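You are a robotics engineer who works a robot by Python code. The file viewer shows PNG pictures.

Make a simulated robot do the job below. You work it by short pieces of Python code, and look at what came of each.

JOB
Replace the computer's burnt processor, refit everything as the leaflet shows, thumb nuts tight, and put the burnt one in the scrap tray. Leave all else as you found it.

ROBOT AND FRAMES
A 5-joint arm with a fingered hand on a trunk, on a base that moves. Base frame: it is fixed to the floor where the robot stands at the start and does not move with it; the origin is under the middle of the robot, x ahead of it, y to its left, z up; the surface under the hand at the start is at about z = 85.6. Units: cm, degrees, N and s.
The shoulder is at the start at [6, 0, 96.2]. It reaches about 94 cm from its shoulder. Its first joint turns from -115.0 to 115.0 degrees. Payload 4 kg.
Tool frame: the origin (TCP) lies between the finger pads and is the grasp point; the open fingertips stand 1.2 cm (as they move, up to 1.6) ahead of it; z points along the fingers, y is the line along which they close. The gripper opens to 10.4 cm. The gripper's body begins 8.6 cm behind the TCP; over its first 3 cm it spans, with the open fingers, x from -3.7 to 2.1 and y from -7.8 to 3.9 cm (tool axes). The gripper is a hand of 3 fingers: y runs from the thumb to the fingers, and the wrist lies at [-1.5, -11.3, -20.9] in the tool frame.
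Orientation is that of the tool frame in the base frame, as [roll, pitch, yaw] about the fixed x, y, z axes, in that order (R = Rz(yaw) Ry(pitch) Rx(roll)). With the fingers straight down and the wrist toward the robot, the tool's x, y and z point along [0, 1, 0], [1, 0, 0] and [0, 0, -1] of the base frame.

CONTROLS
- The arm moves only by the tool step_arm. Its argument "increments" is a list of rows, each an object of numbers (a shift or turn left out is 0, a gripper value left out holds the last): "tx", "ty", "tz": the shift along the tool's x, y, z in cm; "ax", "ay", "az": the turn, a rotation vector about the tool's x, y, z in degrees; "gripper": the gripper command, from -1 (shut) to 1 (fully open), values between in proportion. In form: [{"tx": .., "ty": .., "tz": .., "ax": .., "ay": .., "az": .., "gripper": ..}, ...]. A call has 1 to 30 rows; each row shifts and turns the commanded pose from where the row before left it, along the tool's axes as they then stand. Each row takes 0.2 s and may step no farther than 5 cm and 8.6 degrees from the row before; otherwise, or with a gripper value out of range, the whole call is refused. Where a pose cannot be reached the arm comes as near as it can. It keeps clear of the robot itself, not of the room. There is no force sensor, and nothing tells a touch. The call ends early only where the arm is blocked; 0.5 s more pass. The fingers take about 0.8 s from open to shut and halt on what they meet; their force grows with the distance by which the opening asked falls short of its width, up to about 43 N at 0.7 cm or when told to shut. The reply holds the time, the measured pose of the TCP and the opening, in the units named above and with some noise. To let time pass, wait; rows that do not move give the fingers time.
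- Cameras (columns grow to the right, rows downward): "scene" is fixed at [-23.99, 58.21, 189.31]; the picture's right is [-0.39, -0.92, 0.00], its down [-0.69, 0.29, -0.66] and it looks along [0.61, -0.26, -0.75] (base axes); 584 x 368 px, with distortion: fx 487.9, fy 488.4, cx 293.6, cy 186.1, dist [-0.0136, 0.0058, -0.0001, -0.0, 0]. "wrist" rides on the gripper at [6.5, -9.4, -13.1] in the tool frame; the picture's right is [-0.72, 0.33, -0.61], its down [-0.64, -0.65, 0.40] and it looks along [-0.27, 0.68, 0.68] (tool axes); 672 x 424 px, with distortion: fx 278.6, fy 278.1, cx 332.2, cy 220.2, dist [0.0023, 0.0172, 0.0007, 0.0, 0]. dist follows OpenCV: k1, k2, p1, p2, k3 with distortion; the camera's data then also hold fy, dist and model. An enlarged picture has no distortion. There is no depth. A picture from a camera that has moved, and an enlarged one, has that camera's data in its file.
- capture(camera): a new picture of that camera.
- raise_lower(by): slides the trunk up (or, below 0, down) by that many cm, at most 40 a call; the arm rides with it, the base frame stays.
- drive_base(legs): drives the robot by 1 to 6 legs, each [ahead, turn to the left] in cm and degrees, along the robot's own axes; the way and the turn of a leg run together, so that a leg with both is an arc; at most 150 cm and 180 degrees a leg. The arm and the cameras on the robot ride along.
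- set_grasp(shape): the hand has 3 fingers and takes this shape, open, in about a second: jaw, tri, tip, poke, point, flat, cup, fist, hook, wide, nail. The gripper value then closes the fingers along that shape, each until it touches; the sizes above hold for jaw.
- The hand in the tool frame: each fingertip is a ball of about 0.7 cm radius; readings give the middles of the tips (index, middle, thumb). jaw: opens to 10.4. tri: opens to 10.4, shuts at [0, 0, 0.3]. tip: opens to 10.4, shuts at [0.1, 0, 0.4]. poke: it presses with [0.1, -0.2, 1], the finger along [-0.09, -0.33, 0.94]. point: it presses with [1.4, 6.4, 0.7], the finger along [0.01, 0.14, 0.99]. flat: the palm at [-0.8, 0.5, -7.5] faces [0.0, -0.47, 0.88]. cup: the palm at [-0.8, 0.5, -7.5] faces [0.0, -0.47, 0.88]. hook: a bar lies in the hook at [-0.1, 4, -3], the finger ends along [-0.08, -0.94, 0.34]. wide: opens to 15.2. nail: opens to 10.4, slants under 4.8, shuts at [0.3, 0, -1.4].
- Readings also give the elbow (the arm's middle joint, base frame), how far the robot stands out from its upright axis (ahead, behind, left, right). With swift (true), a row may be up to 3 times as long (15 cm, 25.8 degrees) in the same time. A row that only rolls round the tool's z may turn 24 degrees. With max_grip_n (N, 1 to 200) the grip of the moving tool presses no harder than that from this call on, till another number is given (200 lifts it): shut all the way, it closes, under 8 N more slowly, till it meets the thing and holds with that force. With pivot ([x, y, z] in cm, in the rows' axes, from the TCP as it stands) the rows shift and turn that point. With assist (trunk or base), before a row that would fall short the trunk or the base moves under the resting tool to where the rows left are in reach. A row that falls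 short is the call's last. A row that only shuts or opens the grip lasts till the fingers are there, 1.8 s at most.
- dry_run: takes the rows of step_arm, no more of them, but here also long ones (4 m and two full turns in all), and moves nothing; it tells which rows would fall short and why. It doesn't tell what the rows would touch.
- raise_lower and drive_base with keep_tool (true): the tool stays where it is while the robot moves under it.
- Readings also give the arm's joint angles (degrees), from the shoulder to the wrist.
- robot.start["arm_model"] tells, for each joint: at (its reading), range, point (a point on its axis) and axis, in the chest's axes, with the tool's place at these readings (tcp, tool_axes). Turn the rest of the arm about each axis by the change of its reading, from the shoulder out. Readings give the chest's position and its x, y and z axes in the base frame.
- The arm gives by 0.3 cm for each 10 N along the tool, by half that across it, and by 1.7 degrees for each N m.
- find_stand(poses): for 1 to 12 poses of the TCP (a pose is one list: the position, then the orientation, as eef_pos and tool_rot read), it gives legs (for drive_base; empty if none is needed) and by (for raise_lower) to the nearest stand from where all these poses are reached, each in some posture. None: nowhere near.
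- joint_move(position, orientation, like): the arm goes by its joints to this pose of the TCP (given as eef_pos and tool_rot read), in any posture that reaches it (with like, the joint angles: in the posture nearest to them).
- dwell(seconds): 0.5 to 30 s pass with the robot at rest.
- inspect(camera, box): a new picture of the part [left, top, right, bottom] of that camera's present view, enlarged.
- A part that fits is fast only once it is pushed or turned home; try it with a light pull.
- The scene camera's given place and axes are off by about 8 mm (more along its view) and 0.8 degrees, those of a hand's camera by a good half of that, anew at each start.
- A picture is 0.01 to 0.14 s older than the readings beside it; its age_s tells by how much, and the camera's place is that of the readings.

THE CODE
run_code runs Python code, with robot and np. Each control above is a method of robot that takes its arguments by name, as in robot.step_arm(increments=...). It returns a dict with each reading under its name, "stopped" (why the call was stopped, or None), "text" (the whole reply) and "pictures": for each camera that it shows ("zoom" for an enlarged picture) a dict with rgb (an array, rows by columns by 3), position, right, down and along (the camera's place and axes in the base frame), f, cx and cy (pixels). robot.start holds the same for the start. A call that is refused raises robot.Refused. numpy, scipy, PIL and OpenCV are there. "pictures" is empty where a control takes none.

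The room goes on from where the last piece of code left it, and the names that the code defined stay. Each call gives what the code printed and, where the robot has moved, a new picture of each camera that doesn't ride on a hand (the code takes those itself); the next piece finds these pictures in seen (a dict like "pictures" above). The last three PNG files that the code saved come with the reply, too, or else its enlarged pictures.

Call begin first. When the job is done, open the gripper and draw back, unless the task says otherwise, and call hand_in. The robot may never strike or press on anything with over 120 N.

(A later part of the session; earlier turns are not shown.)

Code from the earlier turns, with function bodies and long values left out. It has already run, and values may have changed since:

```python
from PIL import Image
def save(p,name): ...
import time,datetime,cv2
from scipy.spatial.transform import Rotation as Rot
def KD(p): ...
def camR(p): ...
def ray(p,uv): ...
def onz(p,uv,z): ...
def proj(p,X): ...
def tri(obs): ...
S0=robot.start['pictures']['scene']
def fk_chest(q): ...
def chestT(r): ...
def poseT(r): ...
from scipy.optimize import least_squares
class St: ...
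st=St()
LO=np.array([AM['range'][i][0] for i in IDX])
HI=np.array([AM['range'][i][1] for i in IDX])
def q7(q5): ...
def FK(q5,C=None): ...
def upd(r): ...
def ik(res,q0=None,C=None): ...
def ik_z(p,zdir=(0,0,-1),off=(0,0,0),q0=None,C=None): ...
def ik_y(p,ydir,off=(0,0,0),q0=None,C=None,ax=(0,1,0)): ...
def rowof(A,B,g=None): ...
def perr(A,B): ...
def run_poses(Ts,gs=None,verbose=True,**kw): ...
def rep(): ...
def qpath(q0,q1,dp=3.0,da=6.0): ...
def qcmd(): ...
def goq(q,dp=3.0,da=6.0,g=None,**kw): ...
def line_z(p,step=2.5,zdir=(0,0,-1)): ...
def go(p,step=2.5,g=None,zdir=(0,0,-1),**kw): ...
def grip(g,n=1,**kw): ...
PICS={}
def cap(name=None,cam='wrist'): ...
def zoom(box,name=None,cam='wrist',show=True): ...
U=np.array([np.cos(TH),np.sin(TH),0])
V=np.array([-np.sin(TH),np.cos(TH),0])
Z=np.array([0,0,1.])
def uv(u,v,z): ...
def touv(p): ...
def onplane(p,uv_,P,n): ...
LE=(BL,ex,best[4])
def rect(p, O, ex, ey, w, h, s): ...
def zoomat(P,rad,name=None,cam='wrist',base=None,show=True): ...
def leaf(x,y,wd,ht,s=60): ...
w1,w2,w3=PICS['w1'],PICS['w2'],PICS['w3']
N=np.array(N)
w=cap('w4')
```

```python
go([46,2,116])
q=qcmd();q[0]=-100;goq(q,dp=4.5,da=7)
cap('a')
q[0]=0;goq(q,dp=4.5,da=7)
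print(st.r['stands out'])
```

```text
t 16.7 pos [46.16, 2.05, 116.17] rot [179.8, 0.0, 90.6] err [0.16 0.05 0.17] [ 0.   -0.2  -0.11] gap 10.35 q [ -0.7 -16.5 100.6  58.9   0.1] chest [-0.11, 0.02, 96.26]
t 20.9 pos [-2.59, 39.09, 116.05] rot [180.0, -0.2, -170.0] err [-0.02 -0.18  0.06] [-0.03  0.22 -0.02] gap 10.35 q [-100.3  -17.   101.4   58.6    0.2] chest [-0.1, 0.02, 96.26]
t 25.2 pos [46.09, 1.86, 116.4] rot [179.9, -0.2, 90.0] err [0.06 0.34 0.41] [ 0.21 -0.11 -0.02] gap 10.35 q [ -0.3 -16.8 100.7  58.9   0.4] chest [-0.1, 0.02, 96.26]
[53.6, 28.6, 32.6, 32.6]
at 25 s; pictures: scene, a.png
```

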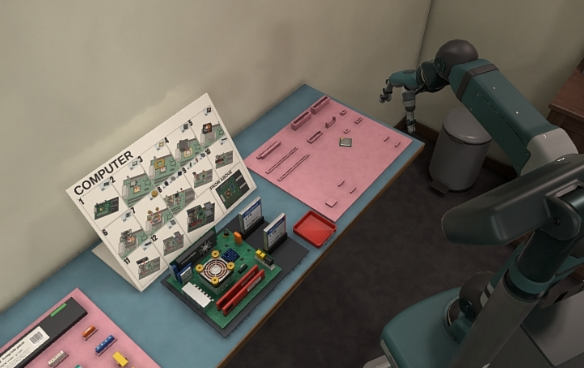

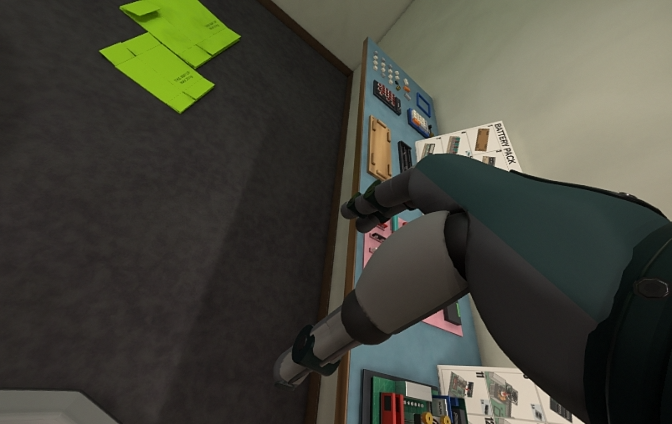

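```python
def drive(legs,**kw):
    r=upd(robot.drive_base(legs=legs,**kw)); st.Tc=st.T.copy()
    print(r['stopped'],r['robot x, y, heading'],'chest uv',touv(r['chest position']),'shoulder uv',touv((st.C@[6,0,0,1])[:3]),'head',np.degrees(np.arctan2(st.C[1,0],st.C[0,0])))
    return r
drive([[0,-53]])
x,y,h=st.r['robot x, y, heading'];t=uv(-4,25.1,0)[:2]-st.C[:2,3];print(t,np.degrees(np.arctan2(-t[1],-t[0])))
drive([[-float(np.linalg.norm(t)),0]])
h=np.degrees(np.arctan2(st.C[1,0],st.C[0,0]))
drive([[0,float(28.1-h)]])
print(st.r['text'])
cap('a');
```

```text
None [0.04, 0.05, -52.0] chest uv [-0.07  0.07 96.26] shoulder uv [ 0.96 -5.84 96.26] head -51.98983827194889
[-15.25  20.23] -52.98462085107572
None [-15.46, 19.94, -51.9] chest uv [-4.39 24.84 96.31] shoulder uv [-3.36 18.93 96.31] head -52.03456441867924
None [-15.38, 19.87, 30.7] chest uv [-4.38 24.81 96.31] shoulder uv [ 1.61 25.08 96.31] head 30.678783691574502
time: 33.8
eef_pos: [23.06, 44.85, 116.23]
tool_rot: [179.8, -0.2, 120.7]
finger_gap: 10.35
shape: jaw
fingertips: [[0.62, 5.8, 0.32], [-1.07, 5.93, 0.42], [-0.01, -5.96, 0.26]]
joint angles: [-0.3, -16.8, 0.0, 100.8, 0.0, 58.8, 0.3]
elbow: [-15.97, 19.64, 129.64]
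trunk travel left (down, up): [-47.5, 51.5]
robot x, y, heading: [-15.38, 19.87, 30.7]
stands out: [53.6, 28.6, 32.6, 32.6]
chest position: [-15.55, 19.82, 96.31]
chest axes: [[0.86, 0.5102, 0.0], [-0.5102, 0.86, -0.0001], [-0.0001, 0.0, 1.0]]
at 34 s; pictures: scene, a.png
```

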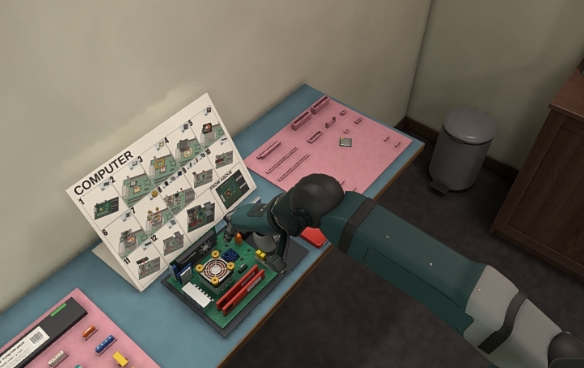

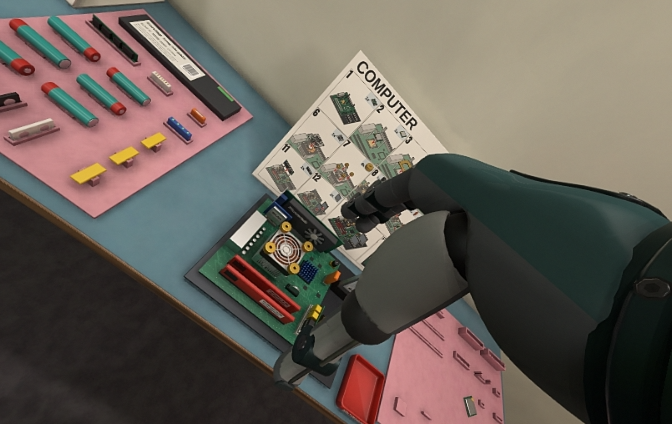

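```python
go(uv(55,26.5,106))
for i in range(3): grip(None)
p0=st.Tc[:3,3].copy()
for d in (V,U,Z):
    print('dir',d)
    for k in (1,2,3,4,3,2,1,0):
        go(p0+d*0.05*k,verbose=False); print(k*0.05,touv(st.T[:3,3]-p0),perr(st.Tc,st.T)[1],st.r['time'])
```

```text
t 35.7 pos [36.06, 49.31, 106.03] rot [-179.9, 0.0, 118.2] err [0.02 0.03 0.03] [-0.05  0.09  0.18] gap 10.35 q [ 2.5  4.7 95.6 42.8 -0.2] chest [-15.56, 19.81, 96.31]
t 36.5 pos [35.81, 49.5, 106.03] rot [180.0, 0.0, 118.2] err [-0.23  0.22  0.03] [ 0.   -0.    0.18] gap 10.35 q [ 2.5  4.5 95.9 42.6 -0.1] chest [-15.55, 19.82, 96.31]
t 36.8 pos [35.81, 49.51, 106.03] rot [180.0, 0.0, 118.2] err [-0.23  0.23  0.03] [ 0.   -0.    0.18] gap 10.35 q [ 2.5  4.5 95.9 42.6 -0.1] chest [-15.55, 19.82, 96.31]
t 37.1 pos [35.81, 49.51, 106.03] rot [180.0, 0.0, 118.2] err [-0.23  0.23  0.03] [ 0.   -0.    0.18] gap 10.35 q [ 2.5  4.5 95.9 42.7 -0.1] chest [-15.55, 19.82, 96.31]
dir [-0.47  0.88  0.  ]
0.05 [-0.04  0.2   0.08] [-0.05  0.09  0.12] 37.7
0.1 [-0.07  0.2   0.09] [-0.    0.    0.07] 37.9
0.15000000000000002 [-0.07  0.2   0.09] [-0.    0.    0.02] 38.2
0.2 [-0.07  0.2   0.09] [-0.    0.   -0.04] 38.5
0.15000000000000002 [ 0.1   0.28 -0.01] [-0.    0.    0.12] 39.0
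0.1 [0.08 0.23 0.16] [-0.09 -0.05  0.06] 39.5
0.05 [0.08 0.23 0.16] [-0.09 -0.05  0.1 ] 39.8
0.0 [0.11 0.19 0.1 ] [-0.14  0.04  0.18] 40.4
dir [0.88 0.47 0.  ]
0.05 [0.11 0.19 0.1 ] [-0.09 -0.05  0.17] 40.7
0.1 [ 0.32  0.11 -0.03] [-0.22 -0.01  0.18] 41.3
0.15000000000000002 [ 0.37  0.15 -0.05] [-0.14  0.04  0.16] 41.7
0.2 [ 0.37  0.15 -0.04] [-0.09 -0.05  0.17] 42.0
0.15000000000000002 [ 0.21  0.16 -0.02] [-0.09 -0.05  0.18] 42.5
0.1 [ 0.21  0.16 -0.03] [-0.09 -0.05  0.17] 42.8
0.05 [0.05 0.1  0.02] [-0.18 -0.09  0.18] 43.2
0.0 [0.14 0.07 0.06] [-0.09 -0.05  0.17] 43.7
dir [0. 0. 1.]
0.05 [0.14 0.07 0.04] [-0.09 -0.05  0.18] 44.0
0.1 [ 0.14 -0.03  0.27] [-0.22 -0.01  0.18] 44.5
0.15000000000000002 [ 0.13 -0.03  0.28] [-0.18 -0.09  0.17] 44.8
0.2 [ 0.11 -0.12  0.23] [-0.18 -0.09  0.18] 45.3
0.15000000000000002 [0.09 0.13 0.28] [-0.18 -0.09  0.18] 45.7
0.1 [0.09 0.13 0.28] [-0.18 -0.09  0.18] 46.0
0.05 [0.22 0.08 0.19] [-0.18 -0.09  0.18] 46.4
0.0 [0.14 0.09 0.02] [-0.18 -0.09  0.18] 46.9
at 47 s; pictures: scene
```

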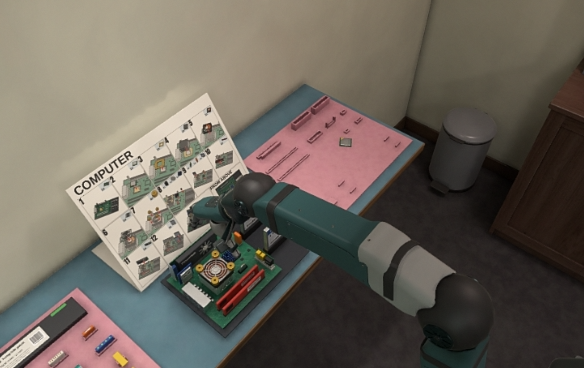

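```python
def dw(s=0.5):
    return upd(robot.dwell(seconds=s))
def e3(): return touv(st.T[:3,3]-st.Tc[:3,3])
for rep_ in range(4):
    go(p0+Z*2,verbose=False); a=e3(); dw(1); print('up',a,e3(),st.r['time'])
    go(p0,verbose=False); a=e3(); dw(1); b=e3(); grip(None,verbose=False); c=e3(); dw(1); print('dn',a,b,c,e3(),st.r['time'])
print('slow')
for rep_ in range(3):
    go(p0+Z*2,step=0.2,verbose=False); a=e3(); dw(1); print('up',a,e3(),st.r['time'])
    go(p0,step=0.2,verbose=False); a=e3(); dw(1); b=e3(); grip(None,verbose=False); c=e3(); dw(1); print('dn',a,b,c,e3(),st.r['time'])
```

```text
up [0.09 0.07 0.03] [0.09 0.1  0.02] 48.6
dn [-0.05  0.19  0.05] [-0.03  0.16  0.05] [-0.03  0.16  0.05] [-0.03  0.16  0.04] 51.4
up [0.07 0.22 0.17] [0.07 0.22 0.15] 53.0
dn [0.04 0.13 0.07] [0.03 0.13 0.09] [0.03 0.13 0.08] [0.03 0.13 0.08] 55.9
up [-0.09  0.16  0.08] [-0.09  0.16  0.07] 57.6
dn [-0.05  0.06  0.2 ] [-0.05  0.05  0.19] [-0.05  0.05  0.19] [-0.06  0.05  0.19] 60.4
up [0.08 0.26 0.21] [0.06 0.25 0.2 ] 62.1
dn [0.14 0.12 0.15] [0.16 0.13 0.14] [0.16 0.13 0.14] [0.16 0.13 0.14] 64.9
slow
up [0.22 0.05 0.04] [0.22 0.05 0.03] 68.2
dn [ 0.03 -0.01  0.08] [ 0.03 -0.01  0.07] [ 0.03 -0.01  0.07] [ 0.03 -0.01  0.07] 73.0
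up [0.22 0.17 0.18] [0.23 0.18 0.15] 76.4
dn [0.15 0.1  0.2 ] [0.14 0.1  0.2 ] [0.14 0.1  0.2 ] [0.14 0.1  0.2 ] 81.0
up [ 0.25  0.09 -0.12] [ 0.23  0.09 -0.12] 84.4
dn [0.18 0.06 0.16] [0.17 0.05 0.15] [0.17 0.05 0.15] [0.17 0.05 0.15] 89.2
at 89 s; pictures: scene
```

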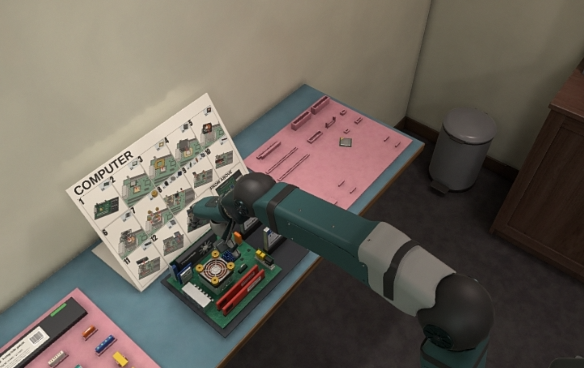

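```python
FAN=uv(58.5,26.5,92.3)
w=cap('w5')
c=proj(w,FAN)[0];print(c)
box=[c[0]-60,c[1]-38,c[0]+60,c[1]+38]
ps=[]
for i in range(8):
    go(p0+Z*1,verbose=False);go(p0,verbose=False);dw(0.5)
    ps.append(zoom(box))
save(ps[0],'a.png')
def gray(p): return cv2.cvtColor(np.asarray(p['rgb']).astype(np.uint8),cv2.COLOR_RGB2GRAY)
g0=gray(ps[0]).astype(np.float32);H,W=g0.shape
win=cv2.createHanningWindow((W,H),cv2.CV_32F)
for p in ps:
    s,_=cv2.phaseCorrelate(g0.copy(),gray(p).astype(np.float32),win)
    print(np.array(s),proj(p,FAN)[0]-proj(ps[0],FAN)[0],touv(p['T'][:3,3]-p0),p['f'])
```

```text
[256.78 284.88]
[0.5 0. ] [0. 0.] [ 0.17 -0.04 -0.06] 1547.5
[6.45 0.68] [0.25 1.11] [-0.09 -0.    0.2 ] 1547.5
[8.15 0.65] [1.98 0.99] [0.01 0.06 0.17] 1547.5
[ 5.27 10.93] [-1.68 12.57] [0.42 0.17 0.12] 1547.5
[ 6.3 11.2] [-0.53 12.78] [0.23 0.14 0.15] 1547.5
[3.46 4.02] [0.21 0.11] [ 0.11  0.12 -0.07] 1547.5
[4.45 5.94] [1.3  2.49] [0.23 0.1  0.11] 1547.5
[7.56 0.09] [1.84 3.2 ] [ 0.04  0.15 -0.06] 1547.5
at 103 s; pictures: scene, w5.png, a.png
```

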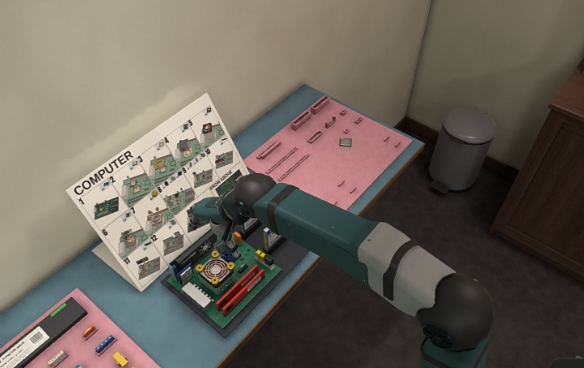

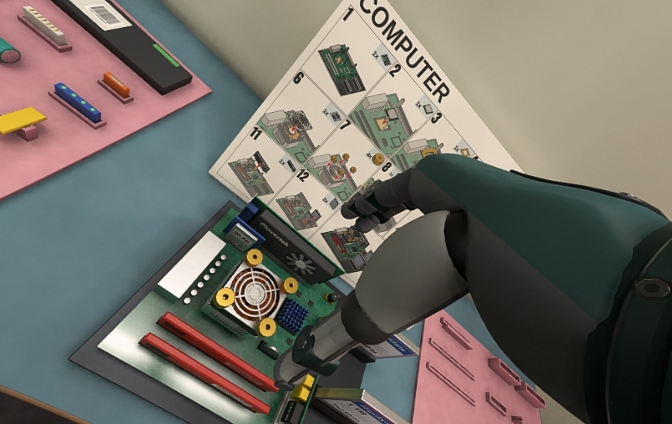

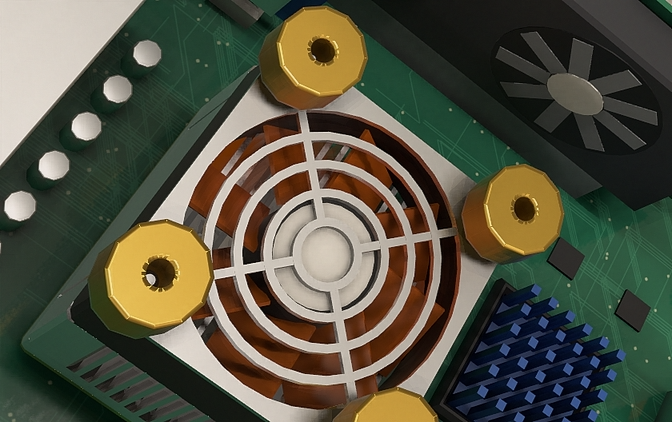

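```python
def ik_a(p,e,roll,q0=None):
    # TCP at p, roll axis e degrees below horizontal, given roll
    p=np.array(p,float);q0=st.q if q0 is None else q0
    def f(x):
        q=np.array([x[0],x[1],x[2],e+90-x[1]-x[2],roll]);return FK(q)[:3,3]-p
    s=least_squares(f,q0[:3]);x=s.x
    q=np.array([x[0],x[1],x[2],e+90-x[1]-x[2],roll]); assert np.all(q>LO) and np.all(q<HI),q
    return q
print(st.q, st.q[1:4].sum()-90)
CAM0=np.eye(4)
def camT(p):
    T=np.eye(4);T[:3,:3]=Rot.from_matrix(camR(p)).as_matrix();T[:3,3]=p['position'];return T
Xs=[np.linalg.inv(p['T'])@camT(p) for p in ps+[w1,w2,w3]]
CAM0[:3,3]=np.mean([X[:3,3] for X in Xs],0);CAM0[:3,:3]=Rot.from_matrix([X[:3,:3] for X in Xs]).mean().as_matrix()
print(CAM0.round(4).tolist(), np.std([X[:3,3] for X in Xs],0))
views=[(55,20,108,53,0),(55,12,108,53,-30),(57,20,108,53,30),(52,26,108,53,-55),(58,14,110,53,55),(58,14,108,75,0),(60,20,108,75,-40),(60,12,110,75,35),(58,18,106,35,0),(58,22,106,35,-35),(58,14,108,35,35),(54,32,106,60,-20),(60,6,106,60,-10),(56,22,114,65,15),(60,24,104,53,0),(56,28,102,53,0)]
CAL=[]
for (u_,v_,z_,e,roll) in views:
    q=ik_a(uv(u_,v_,z_),e,roll)
    Ts=qpath(qcmd(),q); zmin=min(T[2,3] for T in Ts); umax=max(T[:3,3]@U for T in Ts)
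    assert zmin>101 and umax<65,(zmin,umax)
    goq(q,verbose=False);dw(0.5)
    f=cap(); d=dict(full=f,z=[])
    for bx in ([0,0,336,212],[168,0,504,212],[0,212,336,424],[100,106,436,318]):
        d['z'].append(zoom(bx))
    CAL.append(d)
rep()
ims=[cv2.resize(np.asarray(d['full']['rgb']).astype(np.uint8),(336,212),interpolation=cv2.INTER_AREA) for d in CAL]
Image.fromarray(np.vstack([np.hstack(ims[i:i+4]) for i in range(0,16,4)])).save('a.png')
```

```text
[ 2.6  4.9 95.7 42.4 -0.3] 53.0
[[-0.7194, -0.6407, -0.2683, 6.4276], [0.3261, -0.6526, 0.684, -9.3273], [-0.6133, 0.4045, 0.6784, -13.1449], [0.0, 0.0, 0.0, 1.0]] [0.05 0.08 0.09]
t 149.2 pos [36.15, 51.31, 102.22] rot [179.9, -0.1, 119.6] err [-0.06  0.23  0.22] [ 0.14 -0.04 -0.01] gap 10.35 q [ 0.9  7.2 98.9 36.9  0.2] chest [-15.55, 19.82, 96.31]
at 149 s; pictures: scene, a.png
```

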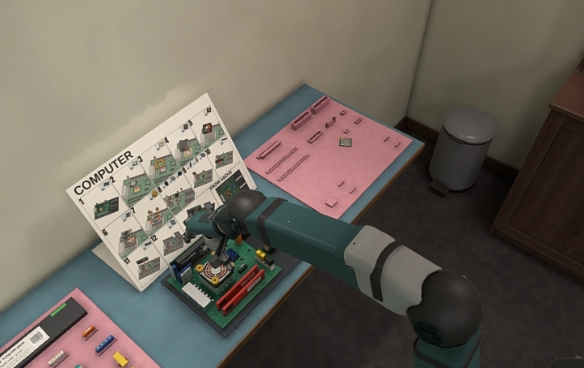

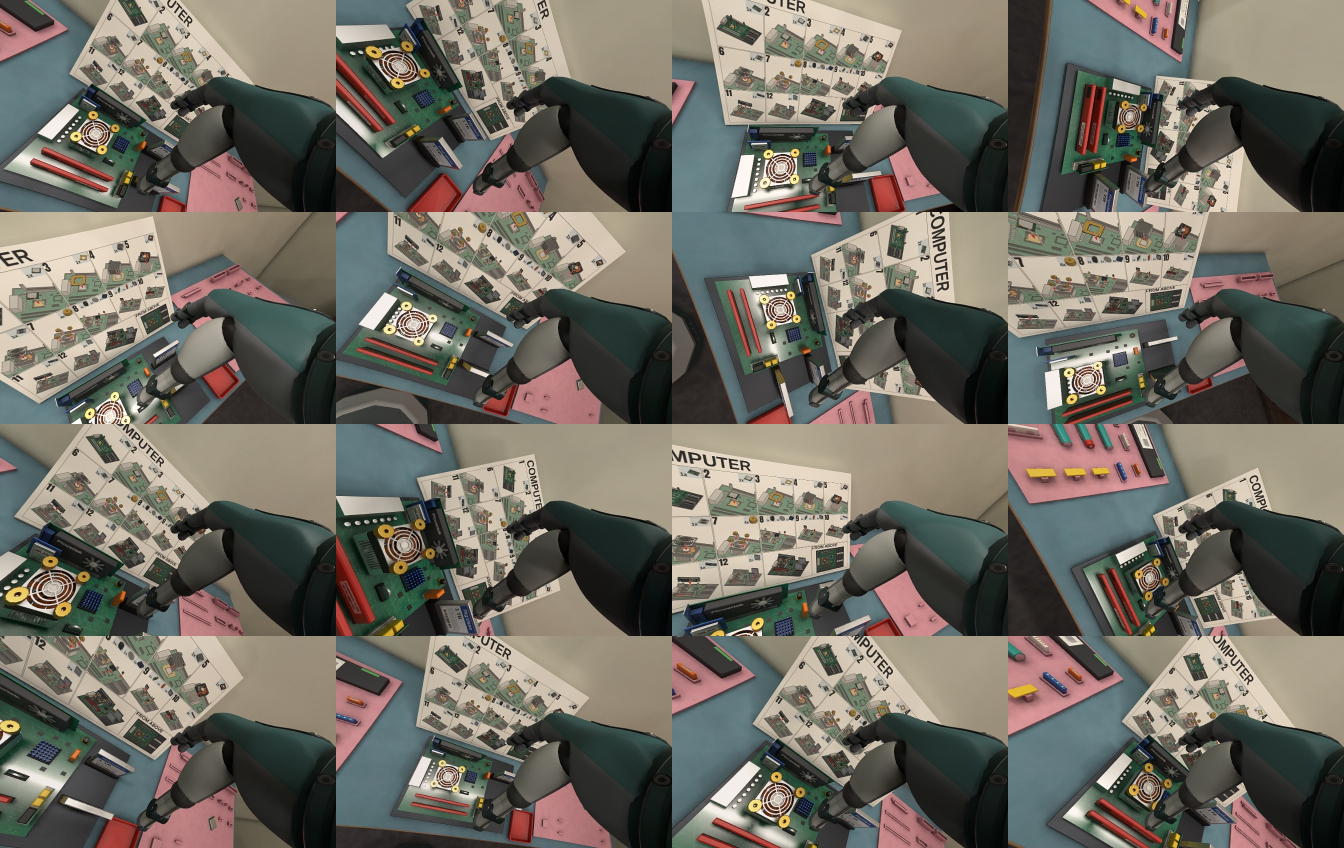

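```python
import pickle
pickle.dump(dict(CAL=CAL,PICS=PICS,S0=S0),open('cal.pkl','wb'))
sift=cv2.SIFT_create(4000,contrastThreshold=0.02)
O_=LE[0]+LE[1]*21+LE[2]*15
def feats_plane(p,O,ex,ey,wd,ht,s):
    im=rect(p,O,ex,ey,wd,ht,s);g=cv2.cvtColor(im,cv2.COLOR_RGB2GRAY)
    m=cv2.erode((im.sum(2)>0).astype(np.uint8),np.ones((15,15),np.uint8))
    k,d=sift.detectAndCompute(g,m)
    if d is None or len(k)<5:return None
    xy=np.array([kk.pt for kk in k]);H,W=g.shape
    xy=np.c_[(xy[:,0]-0.25-W/2)/s,-(xy[:,1]-0.25-H/2)/s]
    P=O+xy[:,:1]*ex+xy[:,1:]*ey;c=(P-np.array(p['position']))@camR(p)
    return xy,c[:,:2]/c[:,2:],d
t0=time.time()
FT=[]
for d in CAL:
    fs=[feats_plane(p,O_,LE[1],LE[2],44,32,22) for p in d['z']];fs=[f for f in fs if f]
    xy=np.vstack([f[0] for f in fs]);n=np.vstack([f[1] for f in fs]);de=np.vstack([f[2] for f in fs])
    FT.append((xy,n,de))
print([len(f[0]) for f in FT],time.time()-t0)
from scipy.spatial import cKDTree
def match(A,B,rad=1.5,th=0.06):
    bf=cv2.BFMatcher();ms=bf.knnMatch(A[2],B[2],k=4);I=[]
    for m in ms:
        a=m[0]
        if np.linalg.norm(A[0][a.queryIdx]-B[0][a.trainIdx])>rad: continue
        oth=[b for b in m[1:] if np.linalg.norm(B[0][b.trainIdx]-B[0][a.trainIdx])>0.15]
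        if oth and a.distance>0.7*oth[0].distance: continue
        I.append((a.queryIdx,a.trainIdx))
    I=np.array(I)
    if len(I)<15:return np.zeros((0,2),int)
    H,inl=cv2.findHomography(A[0][I[:,0]],B[0][I[:,1]],cv2.RANSAC,th)
    return I[inl.ravel()>0]
M={}
for i in range(16):
    for j in range(i+1,16):
        if (j-i) in (1,2,3,5,8,13) or i==0: M[i,j]=match(FT[i],FT[j])
print({k:len(v) for k,v in M.items()},time.time()-t0)
```

```text
[9638, 9603, 10266, 6295, 9804, 6297, 4992, 8005, 8878, 9047, 9236, 3291, 4319, 11490, 5258, 4569] 32.74367952346802
{(0, 1): 2825, (0, 2): 2803, (0, 3): 1138, (0, 4): 2564, (0, 5): 2301, (0, 6): 1716, (0, 7): 1776, (0, 8): 3155, (0, 9): 2481, (0, 10): 2449, (0, 11): 631, (0, 12): 1166, (0, 13): 2984, (0, 14): 2535, (0, 15): 2008, (1, 2): 2391, (1, 3): 950, (1, 4): 2235, (1, 6): 1147, (1, 9): 2179, (1, 14): 1601, (2, 3): 905, (2, 4): 3031, (2, 5): 2405, (2, 7): 2239, (2, 10): 2981, (2, 15): 1464, (3, 4): 0, (3, 5): 635, (3, 6): 707, (3, 8): 571, (3, 11): 554, (4, 5): 2476, (4, 6): 859, (4, 7): 2606, (4, 9): 9, (4, 12): 2063, (5, 6): 935, (5, 7): 1903, (5, 8): 2120, (5, 10): 2078, (5, 13): 1552, (6, 7): 572, (6, 8): 930, (6, 9): 1107, (6, 11): 611, (6, 14): 1097, (7, 8): 798, (7, 9): 0, (7, 10): 2310, (7, 12): 1820, (7, 15): 278, (8, 9): 2300, (8, 10): 2795, (8, 11): 333, (8, 13): 2468, (9, 10): 1709, (9, 11): 619, (9, 12): 862, (9, 14): 1708, (10, 11): 177, (10, 12): 1777, (10, 13): 1951, (10, 15): 822, (11, 12): 61, (11, 13): 489, (11, 14): 406, (12, 13): 732, (12, 14): 562, (12, 15): 208, (13, 14): 2053, (13, 15): 1791, (14, 15): 1689} 288.0362672805786
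at 149 s; pictures: none, as the robot has not moved
```

```python
rng=np.random.default_rng(0)
PR=[]
for (i,j),I in M.items():
    if len(I)<100: continue
    I=I[rng.choice(len(I),min(len(I),120),replace=False)]
    PR.append((i,j,np.c_[FT[i][1][I[:,0]],np.ones(len(I))],np.c_[FT[j][1][I[:,1]],np.ones(len(I))]))
def se3(x):
    T=np.eye(4);T[:3,:3]=Rot.from_rotvec(np.radians(x[3:6])).as_matrix();T[:3,3]=x[:3];return T
def log3(T): return np.r_[T[:3,3],Rot.from_matrix(T[:3,:3]).as_rotvec(degrees=True)]
Cg=[camT(d['full']) for d in CAL]; Tg=[d['full']['T'] for d in CAL]
n0=np.cross(LE[1],LE[2])
def pres(Cs,pl):
    n=n0+pl[0]*LE[1]+pl[1]*LE[2];P=O_+n0*pl[2];out=[]
    for i,j,a,b in PR:
        d=a@Cs[i][:3,:3].T;X=Cs[i][:3,3]+d*(((P-Cs[i][:3,3])@n)/(d@n))[:,None]
        c=(X-Cs[j][:3,3])@Cs[j][:3,:3];out.append((c[:,:2]/c[:,2:]-b[:,:2]).ravel()*557)
    return np.concatenate(out)
t0=time.time()
for nm,base in (('camgiven',Cg),('eef',[T@CAM0 for T in Tg])):
    s=least_squares(lambda x:pres([C@se3(x[:6]) for C in base],x[6:]),np.zeros(9),loss='soft_l1')
    print(nm,s.x,np.std(s.fun))
x0=s.x
def f(x):
    Cs=[Cg[k]@se3(x[:6])@se3(x[9+6*k:15+6*k]) for k in range(16)]
    return np.r_[pres(Cs,x[6:9])/0.4,(x[9:].reshape(-1,6)/[.05,.05,.05,.07,.07,.07]).ravel()]
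s=least_squares(f,np.r_[x0,np.zeros(96)],loss='soft_l1',max_nfev=15)
xb=s.x;print(xb[:9],np.median(np.abs(s.fun[:-96]))*0.4,time.time()-t0)
print(xb[9:].reshape(-1,6))
Cs=[Cg[k]@se3(xb[:6])@se3(xb[9+6*k:15+6*k]) for k in range(16)]
cov=np.linalg.inv(s.jac.T@s.jac);print(np.sqrt(np.diag(cov))[:9])
E=np.array([log3(np.linalg.inv(Tg[k]@CAM0@se3(xb[:6]))@Cs[k]) for k in range(16)]);print(E.mean(0),E.std(0),xb[9:].reshape(-1,6).std(0))
```

```text
camgiven [-0.14 -0.09 -0.58 -0.4  -0.66 -0.08 -0.    0.02  1.05] 1.4803775426166008
eef [-0.08 -0.4  -0.57 -0.73 -0.84 -0.02 -0.    0.03  0.7 ] 1.5301386318793022
[-0.1   0.02 -0.53 -0.32 -0.67  0.2  -0.    0.02  1.07] 0.12892302837438 12.762626647949219
[[ 0.01  0.01  0.01 -0.06  0.03  0.1 ]
 [-0.01  0.05 -0.04 -0.04 -0.04 -0.03]
 [-0.07  0.03 -0.03  0.01  0.02  0.03]
 [ 0.03 -0.12  0.07 -0.19  0.    0.06]
 [ 0.01 -0.05  0.02  0.01  0.04 -0.01]
 [-0.    0.02 -0.03 -0.03 -0.01 -0.04]
 [-0.04 -0.04  0.07  0.01 -0.01 -0.01]
 [-0.06 -0.08 -0.02 -0.01 -0.1  -0.16]
 [ 0.07  0.1   0.12 -0.03 -0.04 -0.03]
 [-0.02  0.04 -0.04  0.04 -0.04 -0.05]
 [ 0.03 -0.02  0.03 -0.03  0.01  0.08]
 [ 0.08 -0.04 -0.    0.07  0.03  0.02]
 [-0.01 -0.02 -0.09  0.09  0.03  0.04]
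 [-0.05  0.03 -0.02  0.01 -0.   -0.03]
 [ 0.04  0.    0.03  0.02  0.04  0.02]
 [-0.    0.04 -0.01  0.05  0.01 -0.01]]
[0.04 0.04 0.09 0.05 0.04 0.08 0.   0.   0.1 ]
[ 0.01 -0.06 -0.03 -0.04 -0.03  0.03] [0.06 0.07 0.07 0.08 0.04 0.07] [0.04 0.05 0.05 0.06 0.04 0.06]
at 149 s; pictures: none, as the robot has not moved
```

```python
XC=se3(xb[:6])
def withpose(p,C):
    q=dict(p);q['position']=C[:3,3].copy();q['right']=C[:3,0].copy();q['down']=C[:3,1].copy();q['along']=C[:3,2].copy();return q
def fix(p):
    if p.get('fixed'):return p
    q=withpose(p,camT(p)@XC);q['fixed']=True;return q
CV=[[dict(withpose(p,Cs[k]),fixed=True) for p in CAL[k]['z']] for k in range(16)]
def ortho(p,u_,v_,z_,wd,ht,s): return rect(p,uv(u_,v_,z_),-V,U,wd,ht,s)
def ortho_m(pl,u_,v_,z_,wd,ht,s):
    out=None
    for p in pl[::-1]:
        im=ortho(p,u_,v_,z_,wd,ht,s)
        if out is None: out=im
        else:
            m=cv2.erode((out.sum(2)>0).astype(np.uint8),np.ones((7,7),np.uint8))==0;out[m]=im[m]
    return out
def gr(im): return cv2.cvtColor(im,cv2.COLOR_RGB2GRAY).astype(np.float32)
def sweep(views,u_,v_,wd,ht,zs,s=30):
    sc=[]
    for z_ in zs:
        A=[]
        for k in views:
            g=gr(ortho_m(k,u_,v_,z_,wd,ht,s));g=np.hypot(cv2.Sobel(g,cv2.CV_32F,1,0),cv2.Sobel(g,cv2.CV_32F,0,1))**.5;g=g-g.mean();A.append((g/np.linalg.norm(g)).ravel())
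        A=np.array(A);sc.append(((A@A.T).sum()-len(A))/(len(A)*(len(A)-1)))
    i=int(np.argmax(sc));return round(float(zs[i]),2),round(float(sc[i]),2)
vs=[CV[k] for k in (0,1,2,5,6,7,8,9,13,14)]
print('grille',sweep(vs,58.5,26.5,3,3,np.arange(90,93,.05)))
for du,dv in ((-2.5,2.5),(2.5,2.5),(2.5,-2.5),(-2.5,-2.5)):
    print('nut',sweep(vs,58.5+du,26.5+dv,1.4,1.4,np.arange(91,94,.05)))
Image.fromarray(np.hstack([ortho_m(CV[k],58.5,24,92.5,22,24,32) for k in (5,7)])).save('a.png')
Image.fromarray(np.hstack([ortho_m(CV[k],58.5,24,86.7,22,24,32) for k in (5,7)])).save('b.png')
```

```text
grille (92.1, 0.67)
nut (92.15, 0.31)
nut (93.4, 0.44)
nut (93.4, 0.51)
nut (92.15, 0.37)
at 149 s; pictures: a.png, b.png
```

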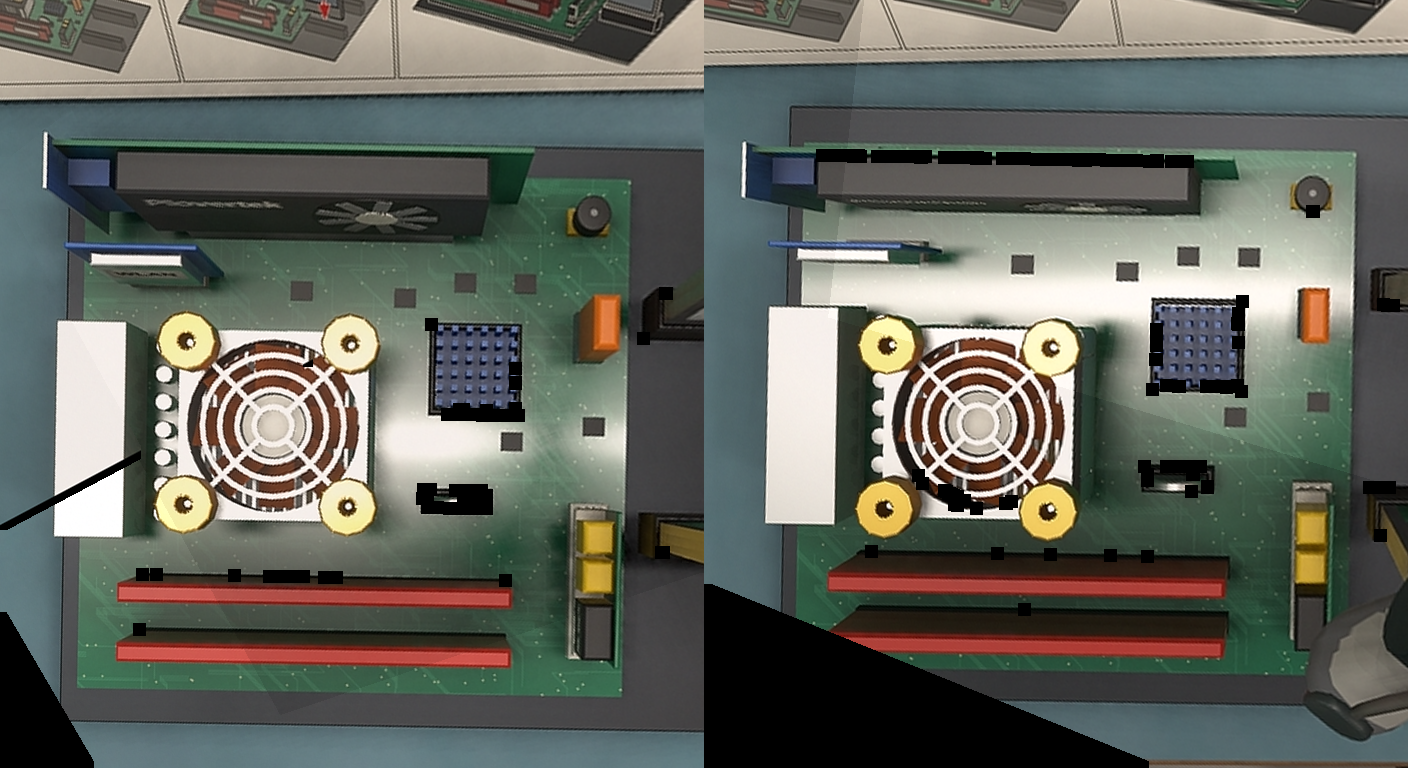

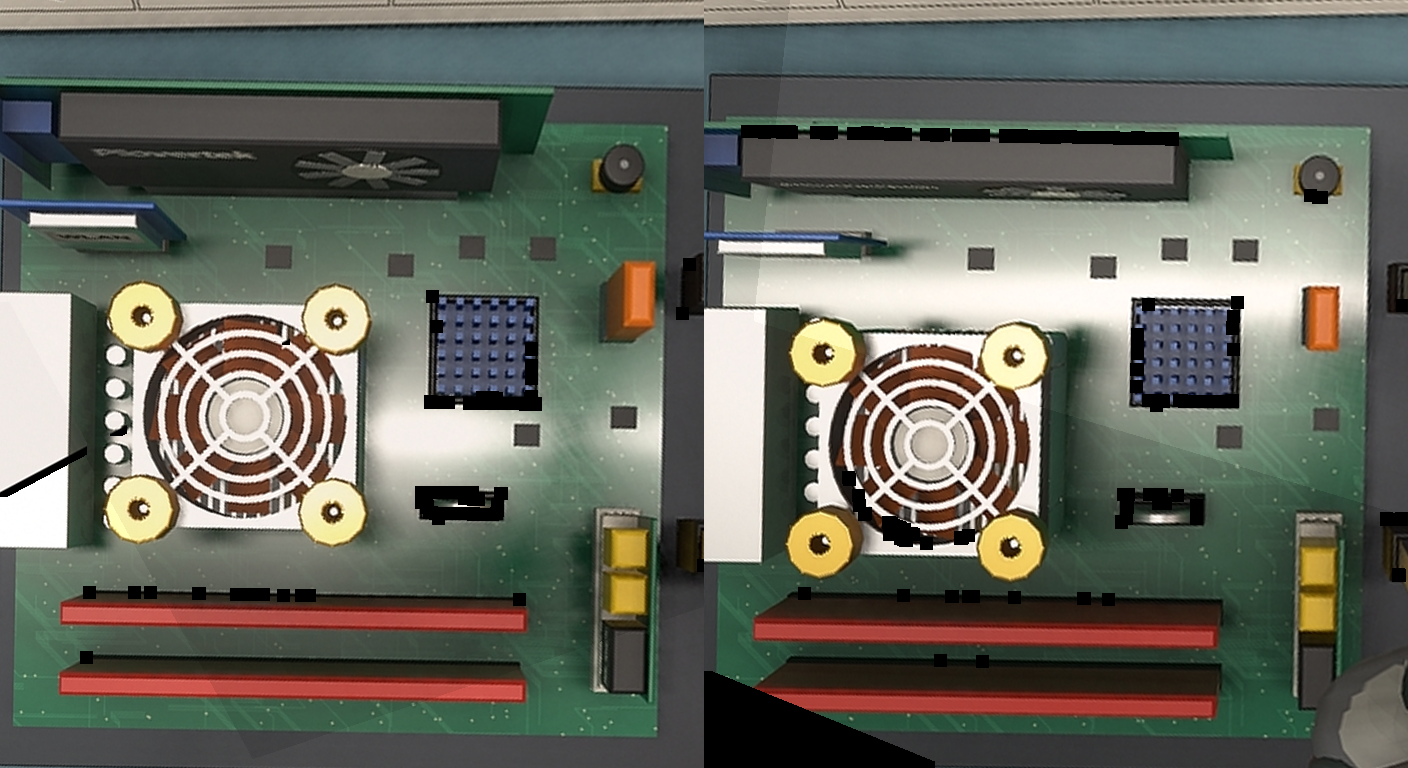

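```python
_rect=rect
def rect(p,O,ex,ey,w,h,s):
    q=dict(p);q['rgb']=np.maximum(np.asarray(p['rgb']),1);return _rect(q,O,ex,ey,w,h,s)
ims=[]
for z_ in (92.1,93.1):
    ims.append(np.hstack([ortho_m(CV[k],57.8,26.3,z_,8,8,45) for k in (0,1,5,8)]))
Image.fromarray(np.vstack(ims)).save('a.png')
for du,dv in ((-2.5,2.5),(2.5,2.5),(2.5,-2.5),(-2.5,-2.5)):
    print('nut',sweep(vs,57.7+du,26.3+dv,1.2,1.2,np.arange(92.5,94,.05),40))
print('chips',sweep(vs,62,20,3,5,np.arange(86,88,.05)))
print('board',sweep([CV[k] for k in (0,1,5,6,7,13)],49.6,22,1.5,1.2,np.arange(85.5,88,.05)))
print('ram',sweep([CV[k] for k in (0,1,5,6,7,13)],51.7,19.5,1.5,3,np.arange(88,92,.05)))
print('gpu',sweep(vs,65.6,20,2,2,np.arange(90,95,.05)))
print('wlan',sweep(vs,62.9,28.8,1.5,1.2,np.arange(89,95,.05)))
print('io',sweep(vs,60.5,31.5,2.5,1.5,np.arange(88,93,.05)))
```

```text
nut (93.4, 0.64)
nut (93.4, 0.73)
nut (93.4, 0.74)
nut (93.35, 0.6)
chips (87.15, 0.43)
board (86.15, 0.22)
ram (90.35, 0.35)
gpu (93.65, 0.36)
wlan (92.25, 0.61)
io (89.8, 0.58)
at 149 s; pictures: a.png
```

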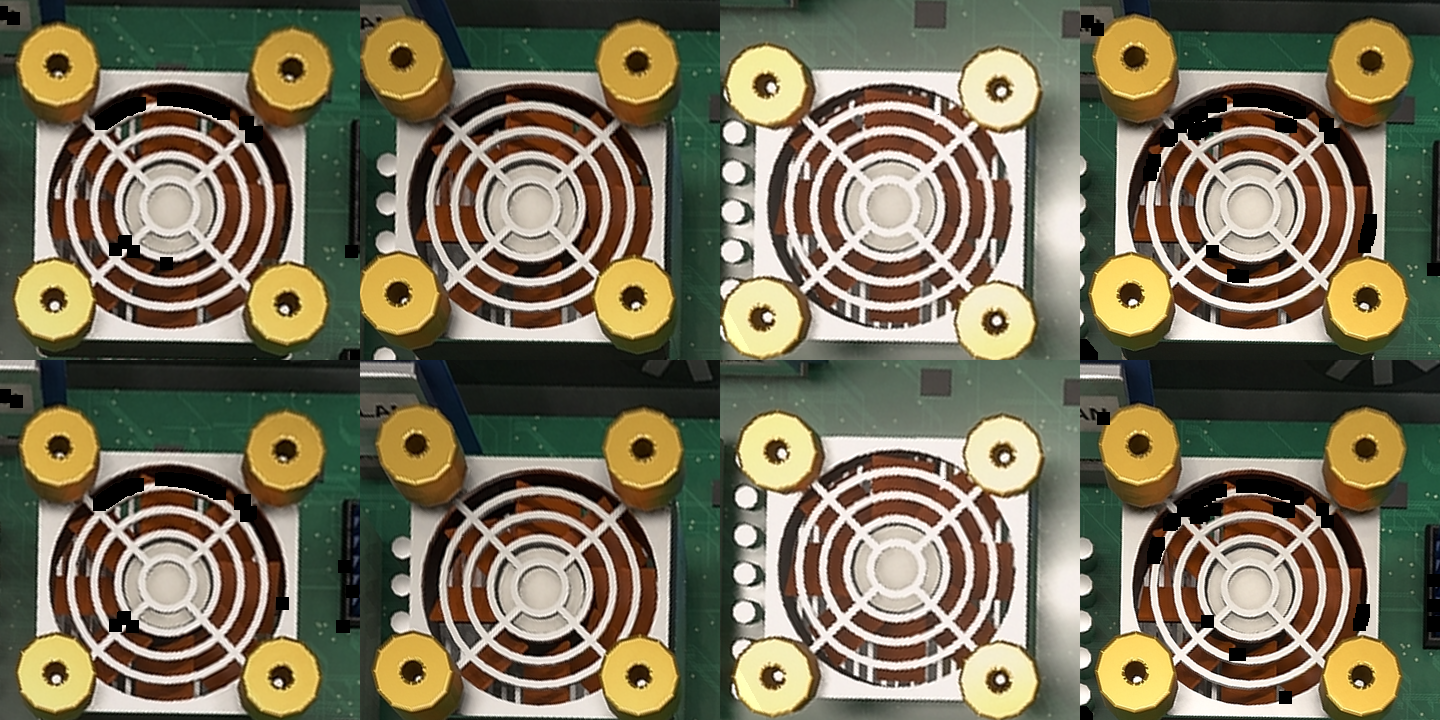

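```python
def rect(p,O,ex,ey,w,h,s):
    im=np.maximum(_rect(p,O,ex,ey,w,h,s),1)
    q=dict(p);q['rgb']=np.full(np.asarray(p['rgb']).shape[:2],255,np.uint8)
    m=_rect(q,O,ex,ey,w,h,s)<250;im[m]=0;return im
def fitcircle(im,c0,r0,dr=8,sign=0,n=72):
    g=cv2.GaussianBlur(im.astype(np.float32),(0,0),1.0);c=np.array(c0,float);r=r0
    for it in range(3):
        a=np.linspace(0,2*np.pi,n,endpoint=False);rs=np.arange(r-dr,r+dr+.01,.25)
        X=(c[0]+np.cos(a)[:,None]*rs).astype(np.float32);Y=(c[1]+np.sin(a)[:,None]*rs).astype(np.float32)
        pr=cv2.remap(g,X,Y,cv2.INTER_LINEAR);d=np.gradient(pr,axis=1)
        d=np.linalg.norm(d,axis=2) if d.ndim==3 else (d*sign if sign else np.abs(d))
        rr=rs[d.argmax(1)];P=c+np.c_[np.cos(a),np.sin(a)]*rr[:,None]
        s=least_squares(lambda x:np.linalg.norm(P-x[:2],axis=1)-x[2],np.r_[c,r],loss='cauchy',f_scale=1.0);c=s.x[:2];r=s.x[2];dr=max(3,dr*.6)
    return c,r,np.median(np.abs(s.fun))
NUT=[]
for du,dv in ((-2.5,2.5),(2.5,2.5),(2.5,-2.5),(-2.5,-2.5)):
    u_,v_=57.2+du,26.52+dv;obs=[];rad=[]
    for k in (0,1,2,3,5,6,7,8,9,13,14):
        im=ortho_m(CV[k],u_,v_,93.38,2.4,2.4,80)
        if (im.sum(2)==0).mean()>0.01: continue
        c,r,e=fitcircle(gr(im),(96,96),20,10,1)
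        if e>1.0: continue
        P=uv(u_-(c[1]-96)/80,v_-(c[0]-96)/80,93.38);obs.append((CV[k][0],proj(CV[k][0],P)[0]));rad.append(r/80)
    X,e=tri(obs);NUT.append(X);print(touv(X),e,np.median(rad))
NUT=np.array(NUT);cen=NUT.mean(0);print(touv(cen),[np.linalg.norm(NUT[i]-NUT[i-1]) for i in range(4)])
a=(NUT[1]+NUT[2]-NUT[0]-NUT[3]);b=(NUT[0]+NUT[1]-NUT[2]-NUT[3]);print(np.degrees(np.arctan2(a[1],a[0])),np.degrees(np.arctan2(b[1],b[0]))-90)
Image.fromarray(np.hstack([ortho_m(CV[k],57.2,26.5,92.1,14,14,50) for k in (5,14)])).save('a.png')
# hand shapes seen from the fixed camera
go(uv(52,36,104))
for sh in ('tip','nail'):
    r=upd(robot.set_grasp(shape=sh));print(sh,r['fingertips'],r['finger_gap'])
    for g in (0.5,0,-0.3,-0.5,-0.7,-1):
        r=grip(g,verbose=False);print(g,r['fingertips'],r['finger_gap'])
        if g==-0.5:
            zoom([230,170,430,330],sh+'_w');
            zoomat(st.T[:3,3]+Z*3,10,sh+'_s',cam='scene',show=False)
    grip(1,verbose=False)
Image.fromarray(np.vstack([np.hstack([cv2.resize(np.asarray(PICS[s+k]['rgb']),(672,424)) for k in ('_w','_s')]) for s in ('tip','nail')])).save('b.png')
```

```text
[54.76 29.06 93.4 ] [0.02 0.02 0.01 0.04 0.01 0.01] 0.27079932146009317
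[59.74 28.98 93.42] [0.02 0.02 0.02 0.02 0.01 0.02 0.02 0.01 0.01 0.03 0.03] 0.264266300639149
[59.65 24.01 93.42] [0.02 0.02 0.01 0.02 0.01 0.01 0.01 0.01 0.01 0.01 0.02] 0.26563936379775643
[54.67 24.09 93.4 ] [0.01 0.03 0.01 0.03 0.01 0.01 0.03 0.02 0.01] 0.2701175766071096
[57.21 26.54 93.41] [np.float64(4.97136732300033), np.float64(4.974052886842755), np.float64(4.969181902236806), np.float64(4.977821576189735)]
27.122694179400003 27.103999707069136
t 150.6 pos [28.58, 56.31, 104.08] rot [179.8, -0.1, 128.7] err [-0.33  0.06  0.08] [ 0.2  -0.09  0.03] gap 10.35 q [ -8.2   1.5 102.8  38.5   0.1] chest [-15.56, 19.82, 96.31]
tip [[0.1, 5.84, 0.17], [-0.91, -0.31, -4.5], [-0.01, -5.96, 0.26]] 9.84
0.5 [[-0.03, 4.62, 0.33], [-0.98, -0.39, -4.75], [-0.03, -4.75, 0.34]] 7.69
0 [[-0.03, 3.22, 0.36], [-0.98, -0.39, -4.75], [0.03, -3.24, 0.26]] 4.9
-0.3 [[0.08, 2.46, 0.36], [-0.98, -0.39, -4.75], [0.02, -2.6, 0.28]] 3.44
-0.5 [[0.04, 1.68, 0.44], [-0.98, -0.39, -4.75], [-0.02, -1.7, 0.16]] 2.19
-0.7 [[0.04, 1.32, 0.31], [-0.89, -0.44, -4.8], [0.0, -1.27, 0.18]] 1.46
-1 [[0.19, 0.41, 0.31], [-0.93, -0.41, -4.9], [-0.07, -0.48, 0.28]] 0.01
nail [[0.0, 5.79, 0.12], [-0.85, -0.36, -4.72], [-0.01, -5.89, 0.08]] 8.95
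0.5 [[0.04, 4.22, 0.35], [-0.85, -0.36, -4.72], [0.04, -4.4, 0.23]] 7.25
0 [[0.08, 2.71, -1.13], [-0.87, -0.4, -4.86], [0.08, -2.98, -1.09]] 5.34
-0.3 [[0.17, 2.36, -1.41], [-0.89, -0.4, -4.73], [0.05, -2.51, -1.54]] 3.41
-0.5 [[0.3, 1.42, -1.59], [-0.84, -0.42, -4.81], [0.2, -1.44, -1.65]] 2.3
-0.7 [[0.31, 1.43, -1.4], [-0.87, -0.34, -4.72], [0.23, -1.44, -1.46]] 1.61
-1 [[0.38, 0.41, -1.4], [-0.92, -0.37, -4.87], [0.26, -0.94, -1.55]] 0.0
at 177 s; pictures: scene, tip_w.png, nail_w.png, b.png
```

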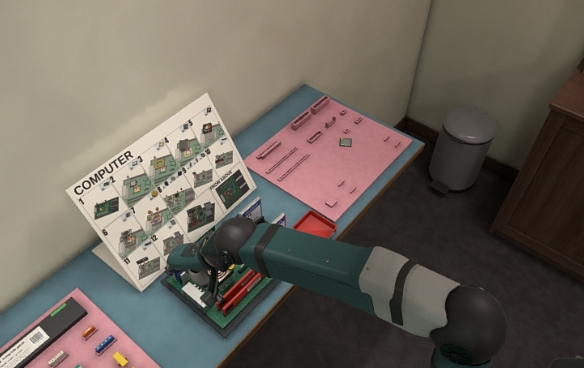

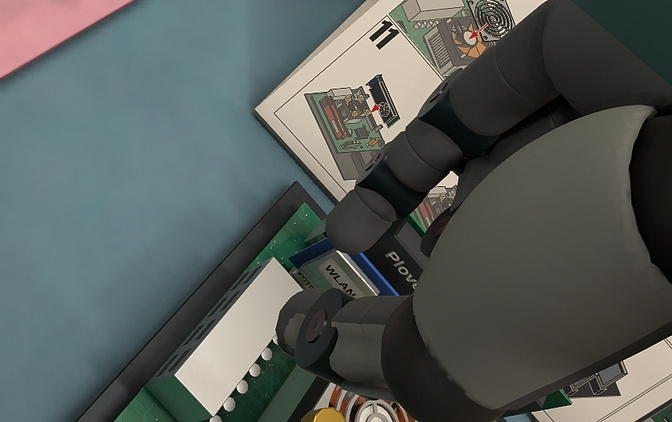

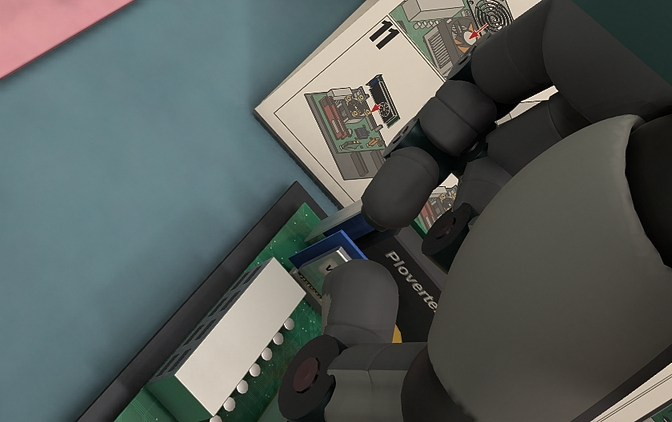

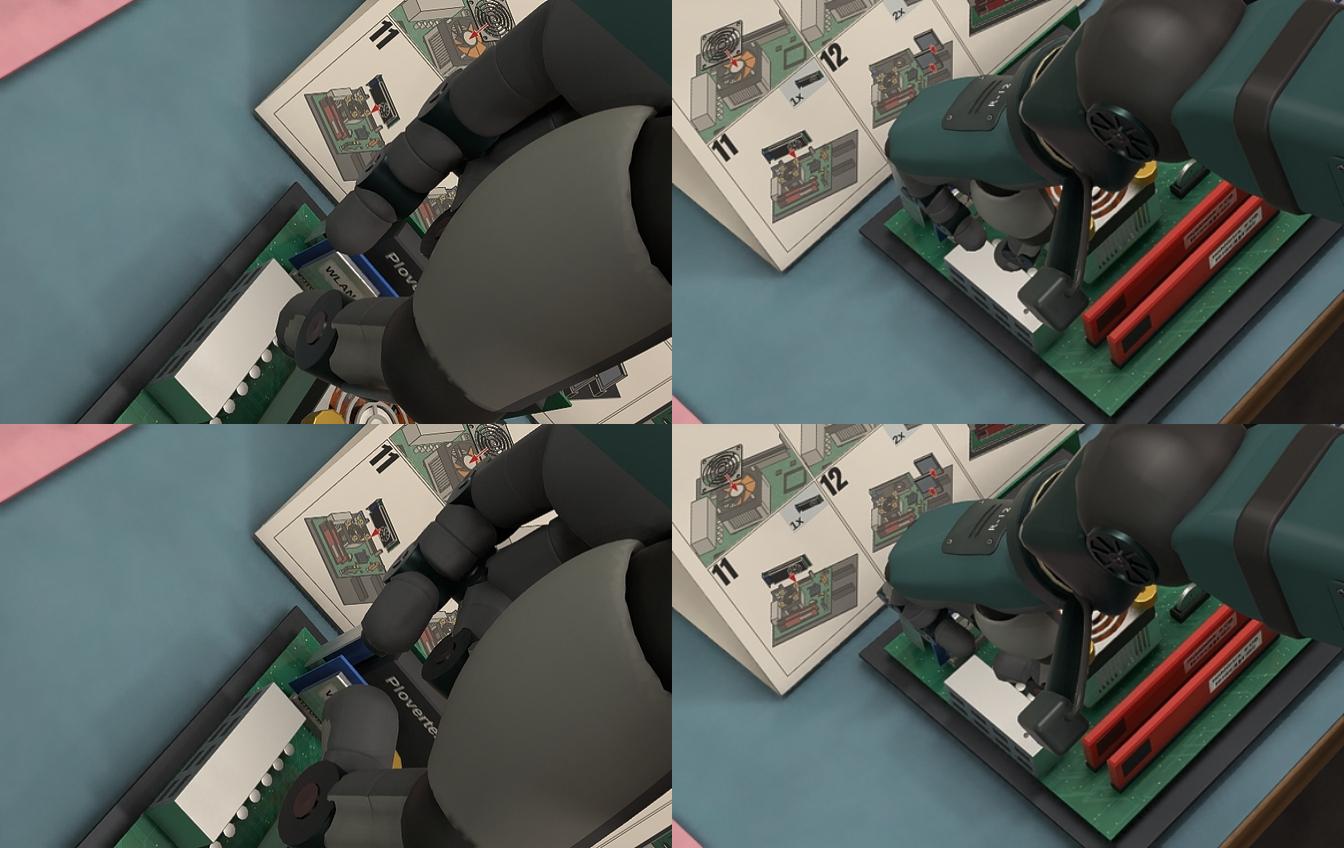

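```python
upd(robot.set_grasp(shape='tip'))
go(uv(52,30,112),verbose=False)
P=uv(58,-8,115);dcam=np.array(S0['position'])-P;dcam/=np.linalg.norm(dcam)
best=None
for e in range(0,80,10):
    for roll in range(-120,130,10):
        try:q=ik_a(P,e,roll)
        except AssertionError: continue
        d=abs(FK(q)[:3,0]@dcam)
        if best is None or d>best[0]:best=(d,e,roll,q)
print(best)
go(uv(52,-8,116),step=4,verbose=False)
Ts=qpath(qcmd(),best[3]);print(min(T[2,3] for T in Ts))
goq(best[3])
ims=[]
for sh,gs in (('tip',(0.3,-0.5)),('nail',(-0.1,-0.5)),('jaw',(0.3,-0.2))):
    upd(robot.set_grasp(shape=sh))
    for g in gs:
        grip(g,n=3,verbose=False);r=dw(1);print(sh,g,r['fingertips'],r['finger_gap'])
        p=zoomat(st.T[:3,3]-st.T[:3,2]*4,9,cam='scene');PICS['hand',sh,g]=p
        ims.append(rect(p,st.T[:3,3]-st.T[:3,2]*4,st.T[:3,1],-st.T[:3,2],18,16,28))
Image.fromarray(np.vstack([np.hstack(ims[0::2]),np.hstack(ims[1::2])])).save('a.png')
```

```text
(np.float64(0.7317596958178558), 0, -120, array([  29.55,    9.35,  110.9 ,  -30.25, -120.  ]))
112.43357541342655
t 191.6 pos [55.17, 20.49, 115.18] rot [-53.1, 60.0, -88.9] err [0.24 0.24 0.18] [-0.01  0.04  0.13] gap 9.67 q [  29.4    9.4  110.2  -29.5 -120. ] chest [-15.56, 19.81, 96.31]
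tip 0.3 [[-0.01, 4.05, 0.43], [-0.93, -0.35, -4.61], [-0.01, -4.15, 0.28]] 6.73
tip -0.5 [[0.0, 1.98, 0.42], [-0.93, -0.35, -4.61], [0.01, -2.11, 0.27]] 2.55
nail -0.1 [[0.14, 3.06, -1.4], [-0.93, -0.35, -4.61], [0.1, -3.1, -1.42]] 4.6
nail -0.5 [[0.13, 2.0, -1.38], [-0.93, -0.35, -4.61], [0.22, -2.1, -1.55]] 2.54
jaw 0.3 [[0.61, 4.11, 0.47], [-1.03, 4.01, 0.39], [0.08, -4.2, 0.34]] 6.8
jaw -0.2 [[0.63, 2.82, 0.4], [-1.02, 2.83, 0.41], [-0.02, -2.85, 0.33]] 4.1
at 211 s; pictures: scene, a.png
```

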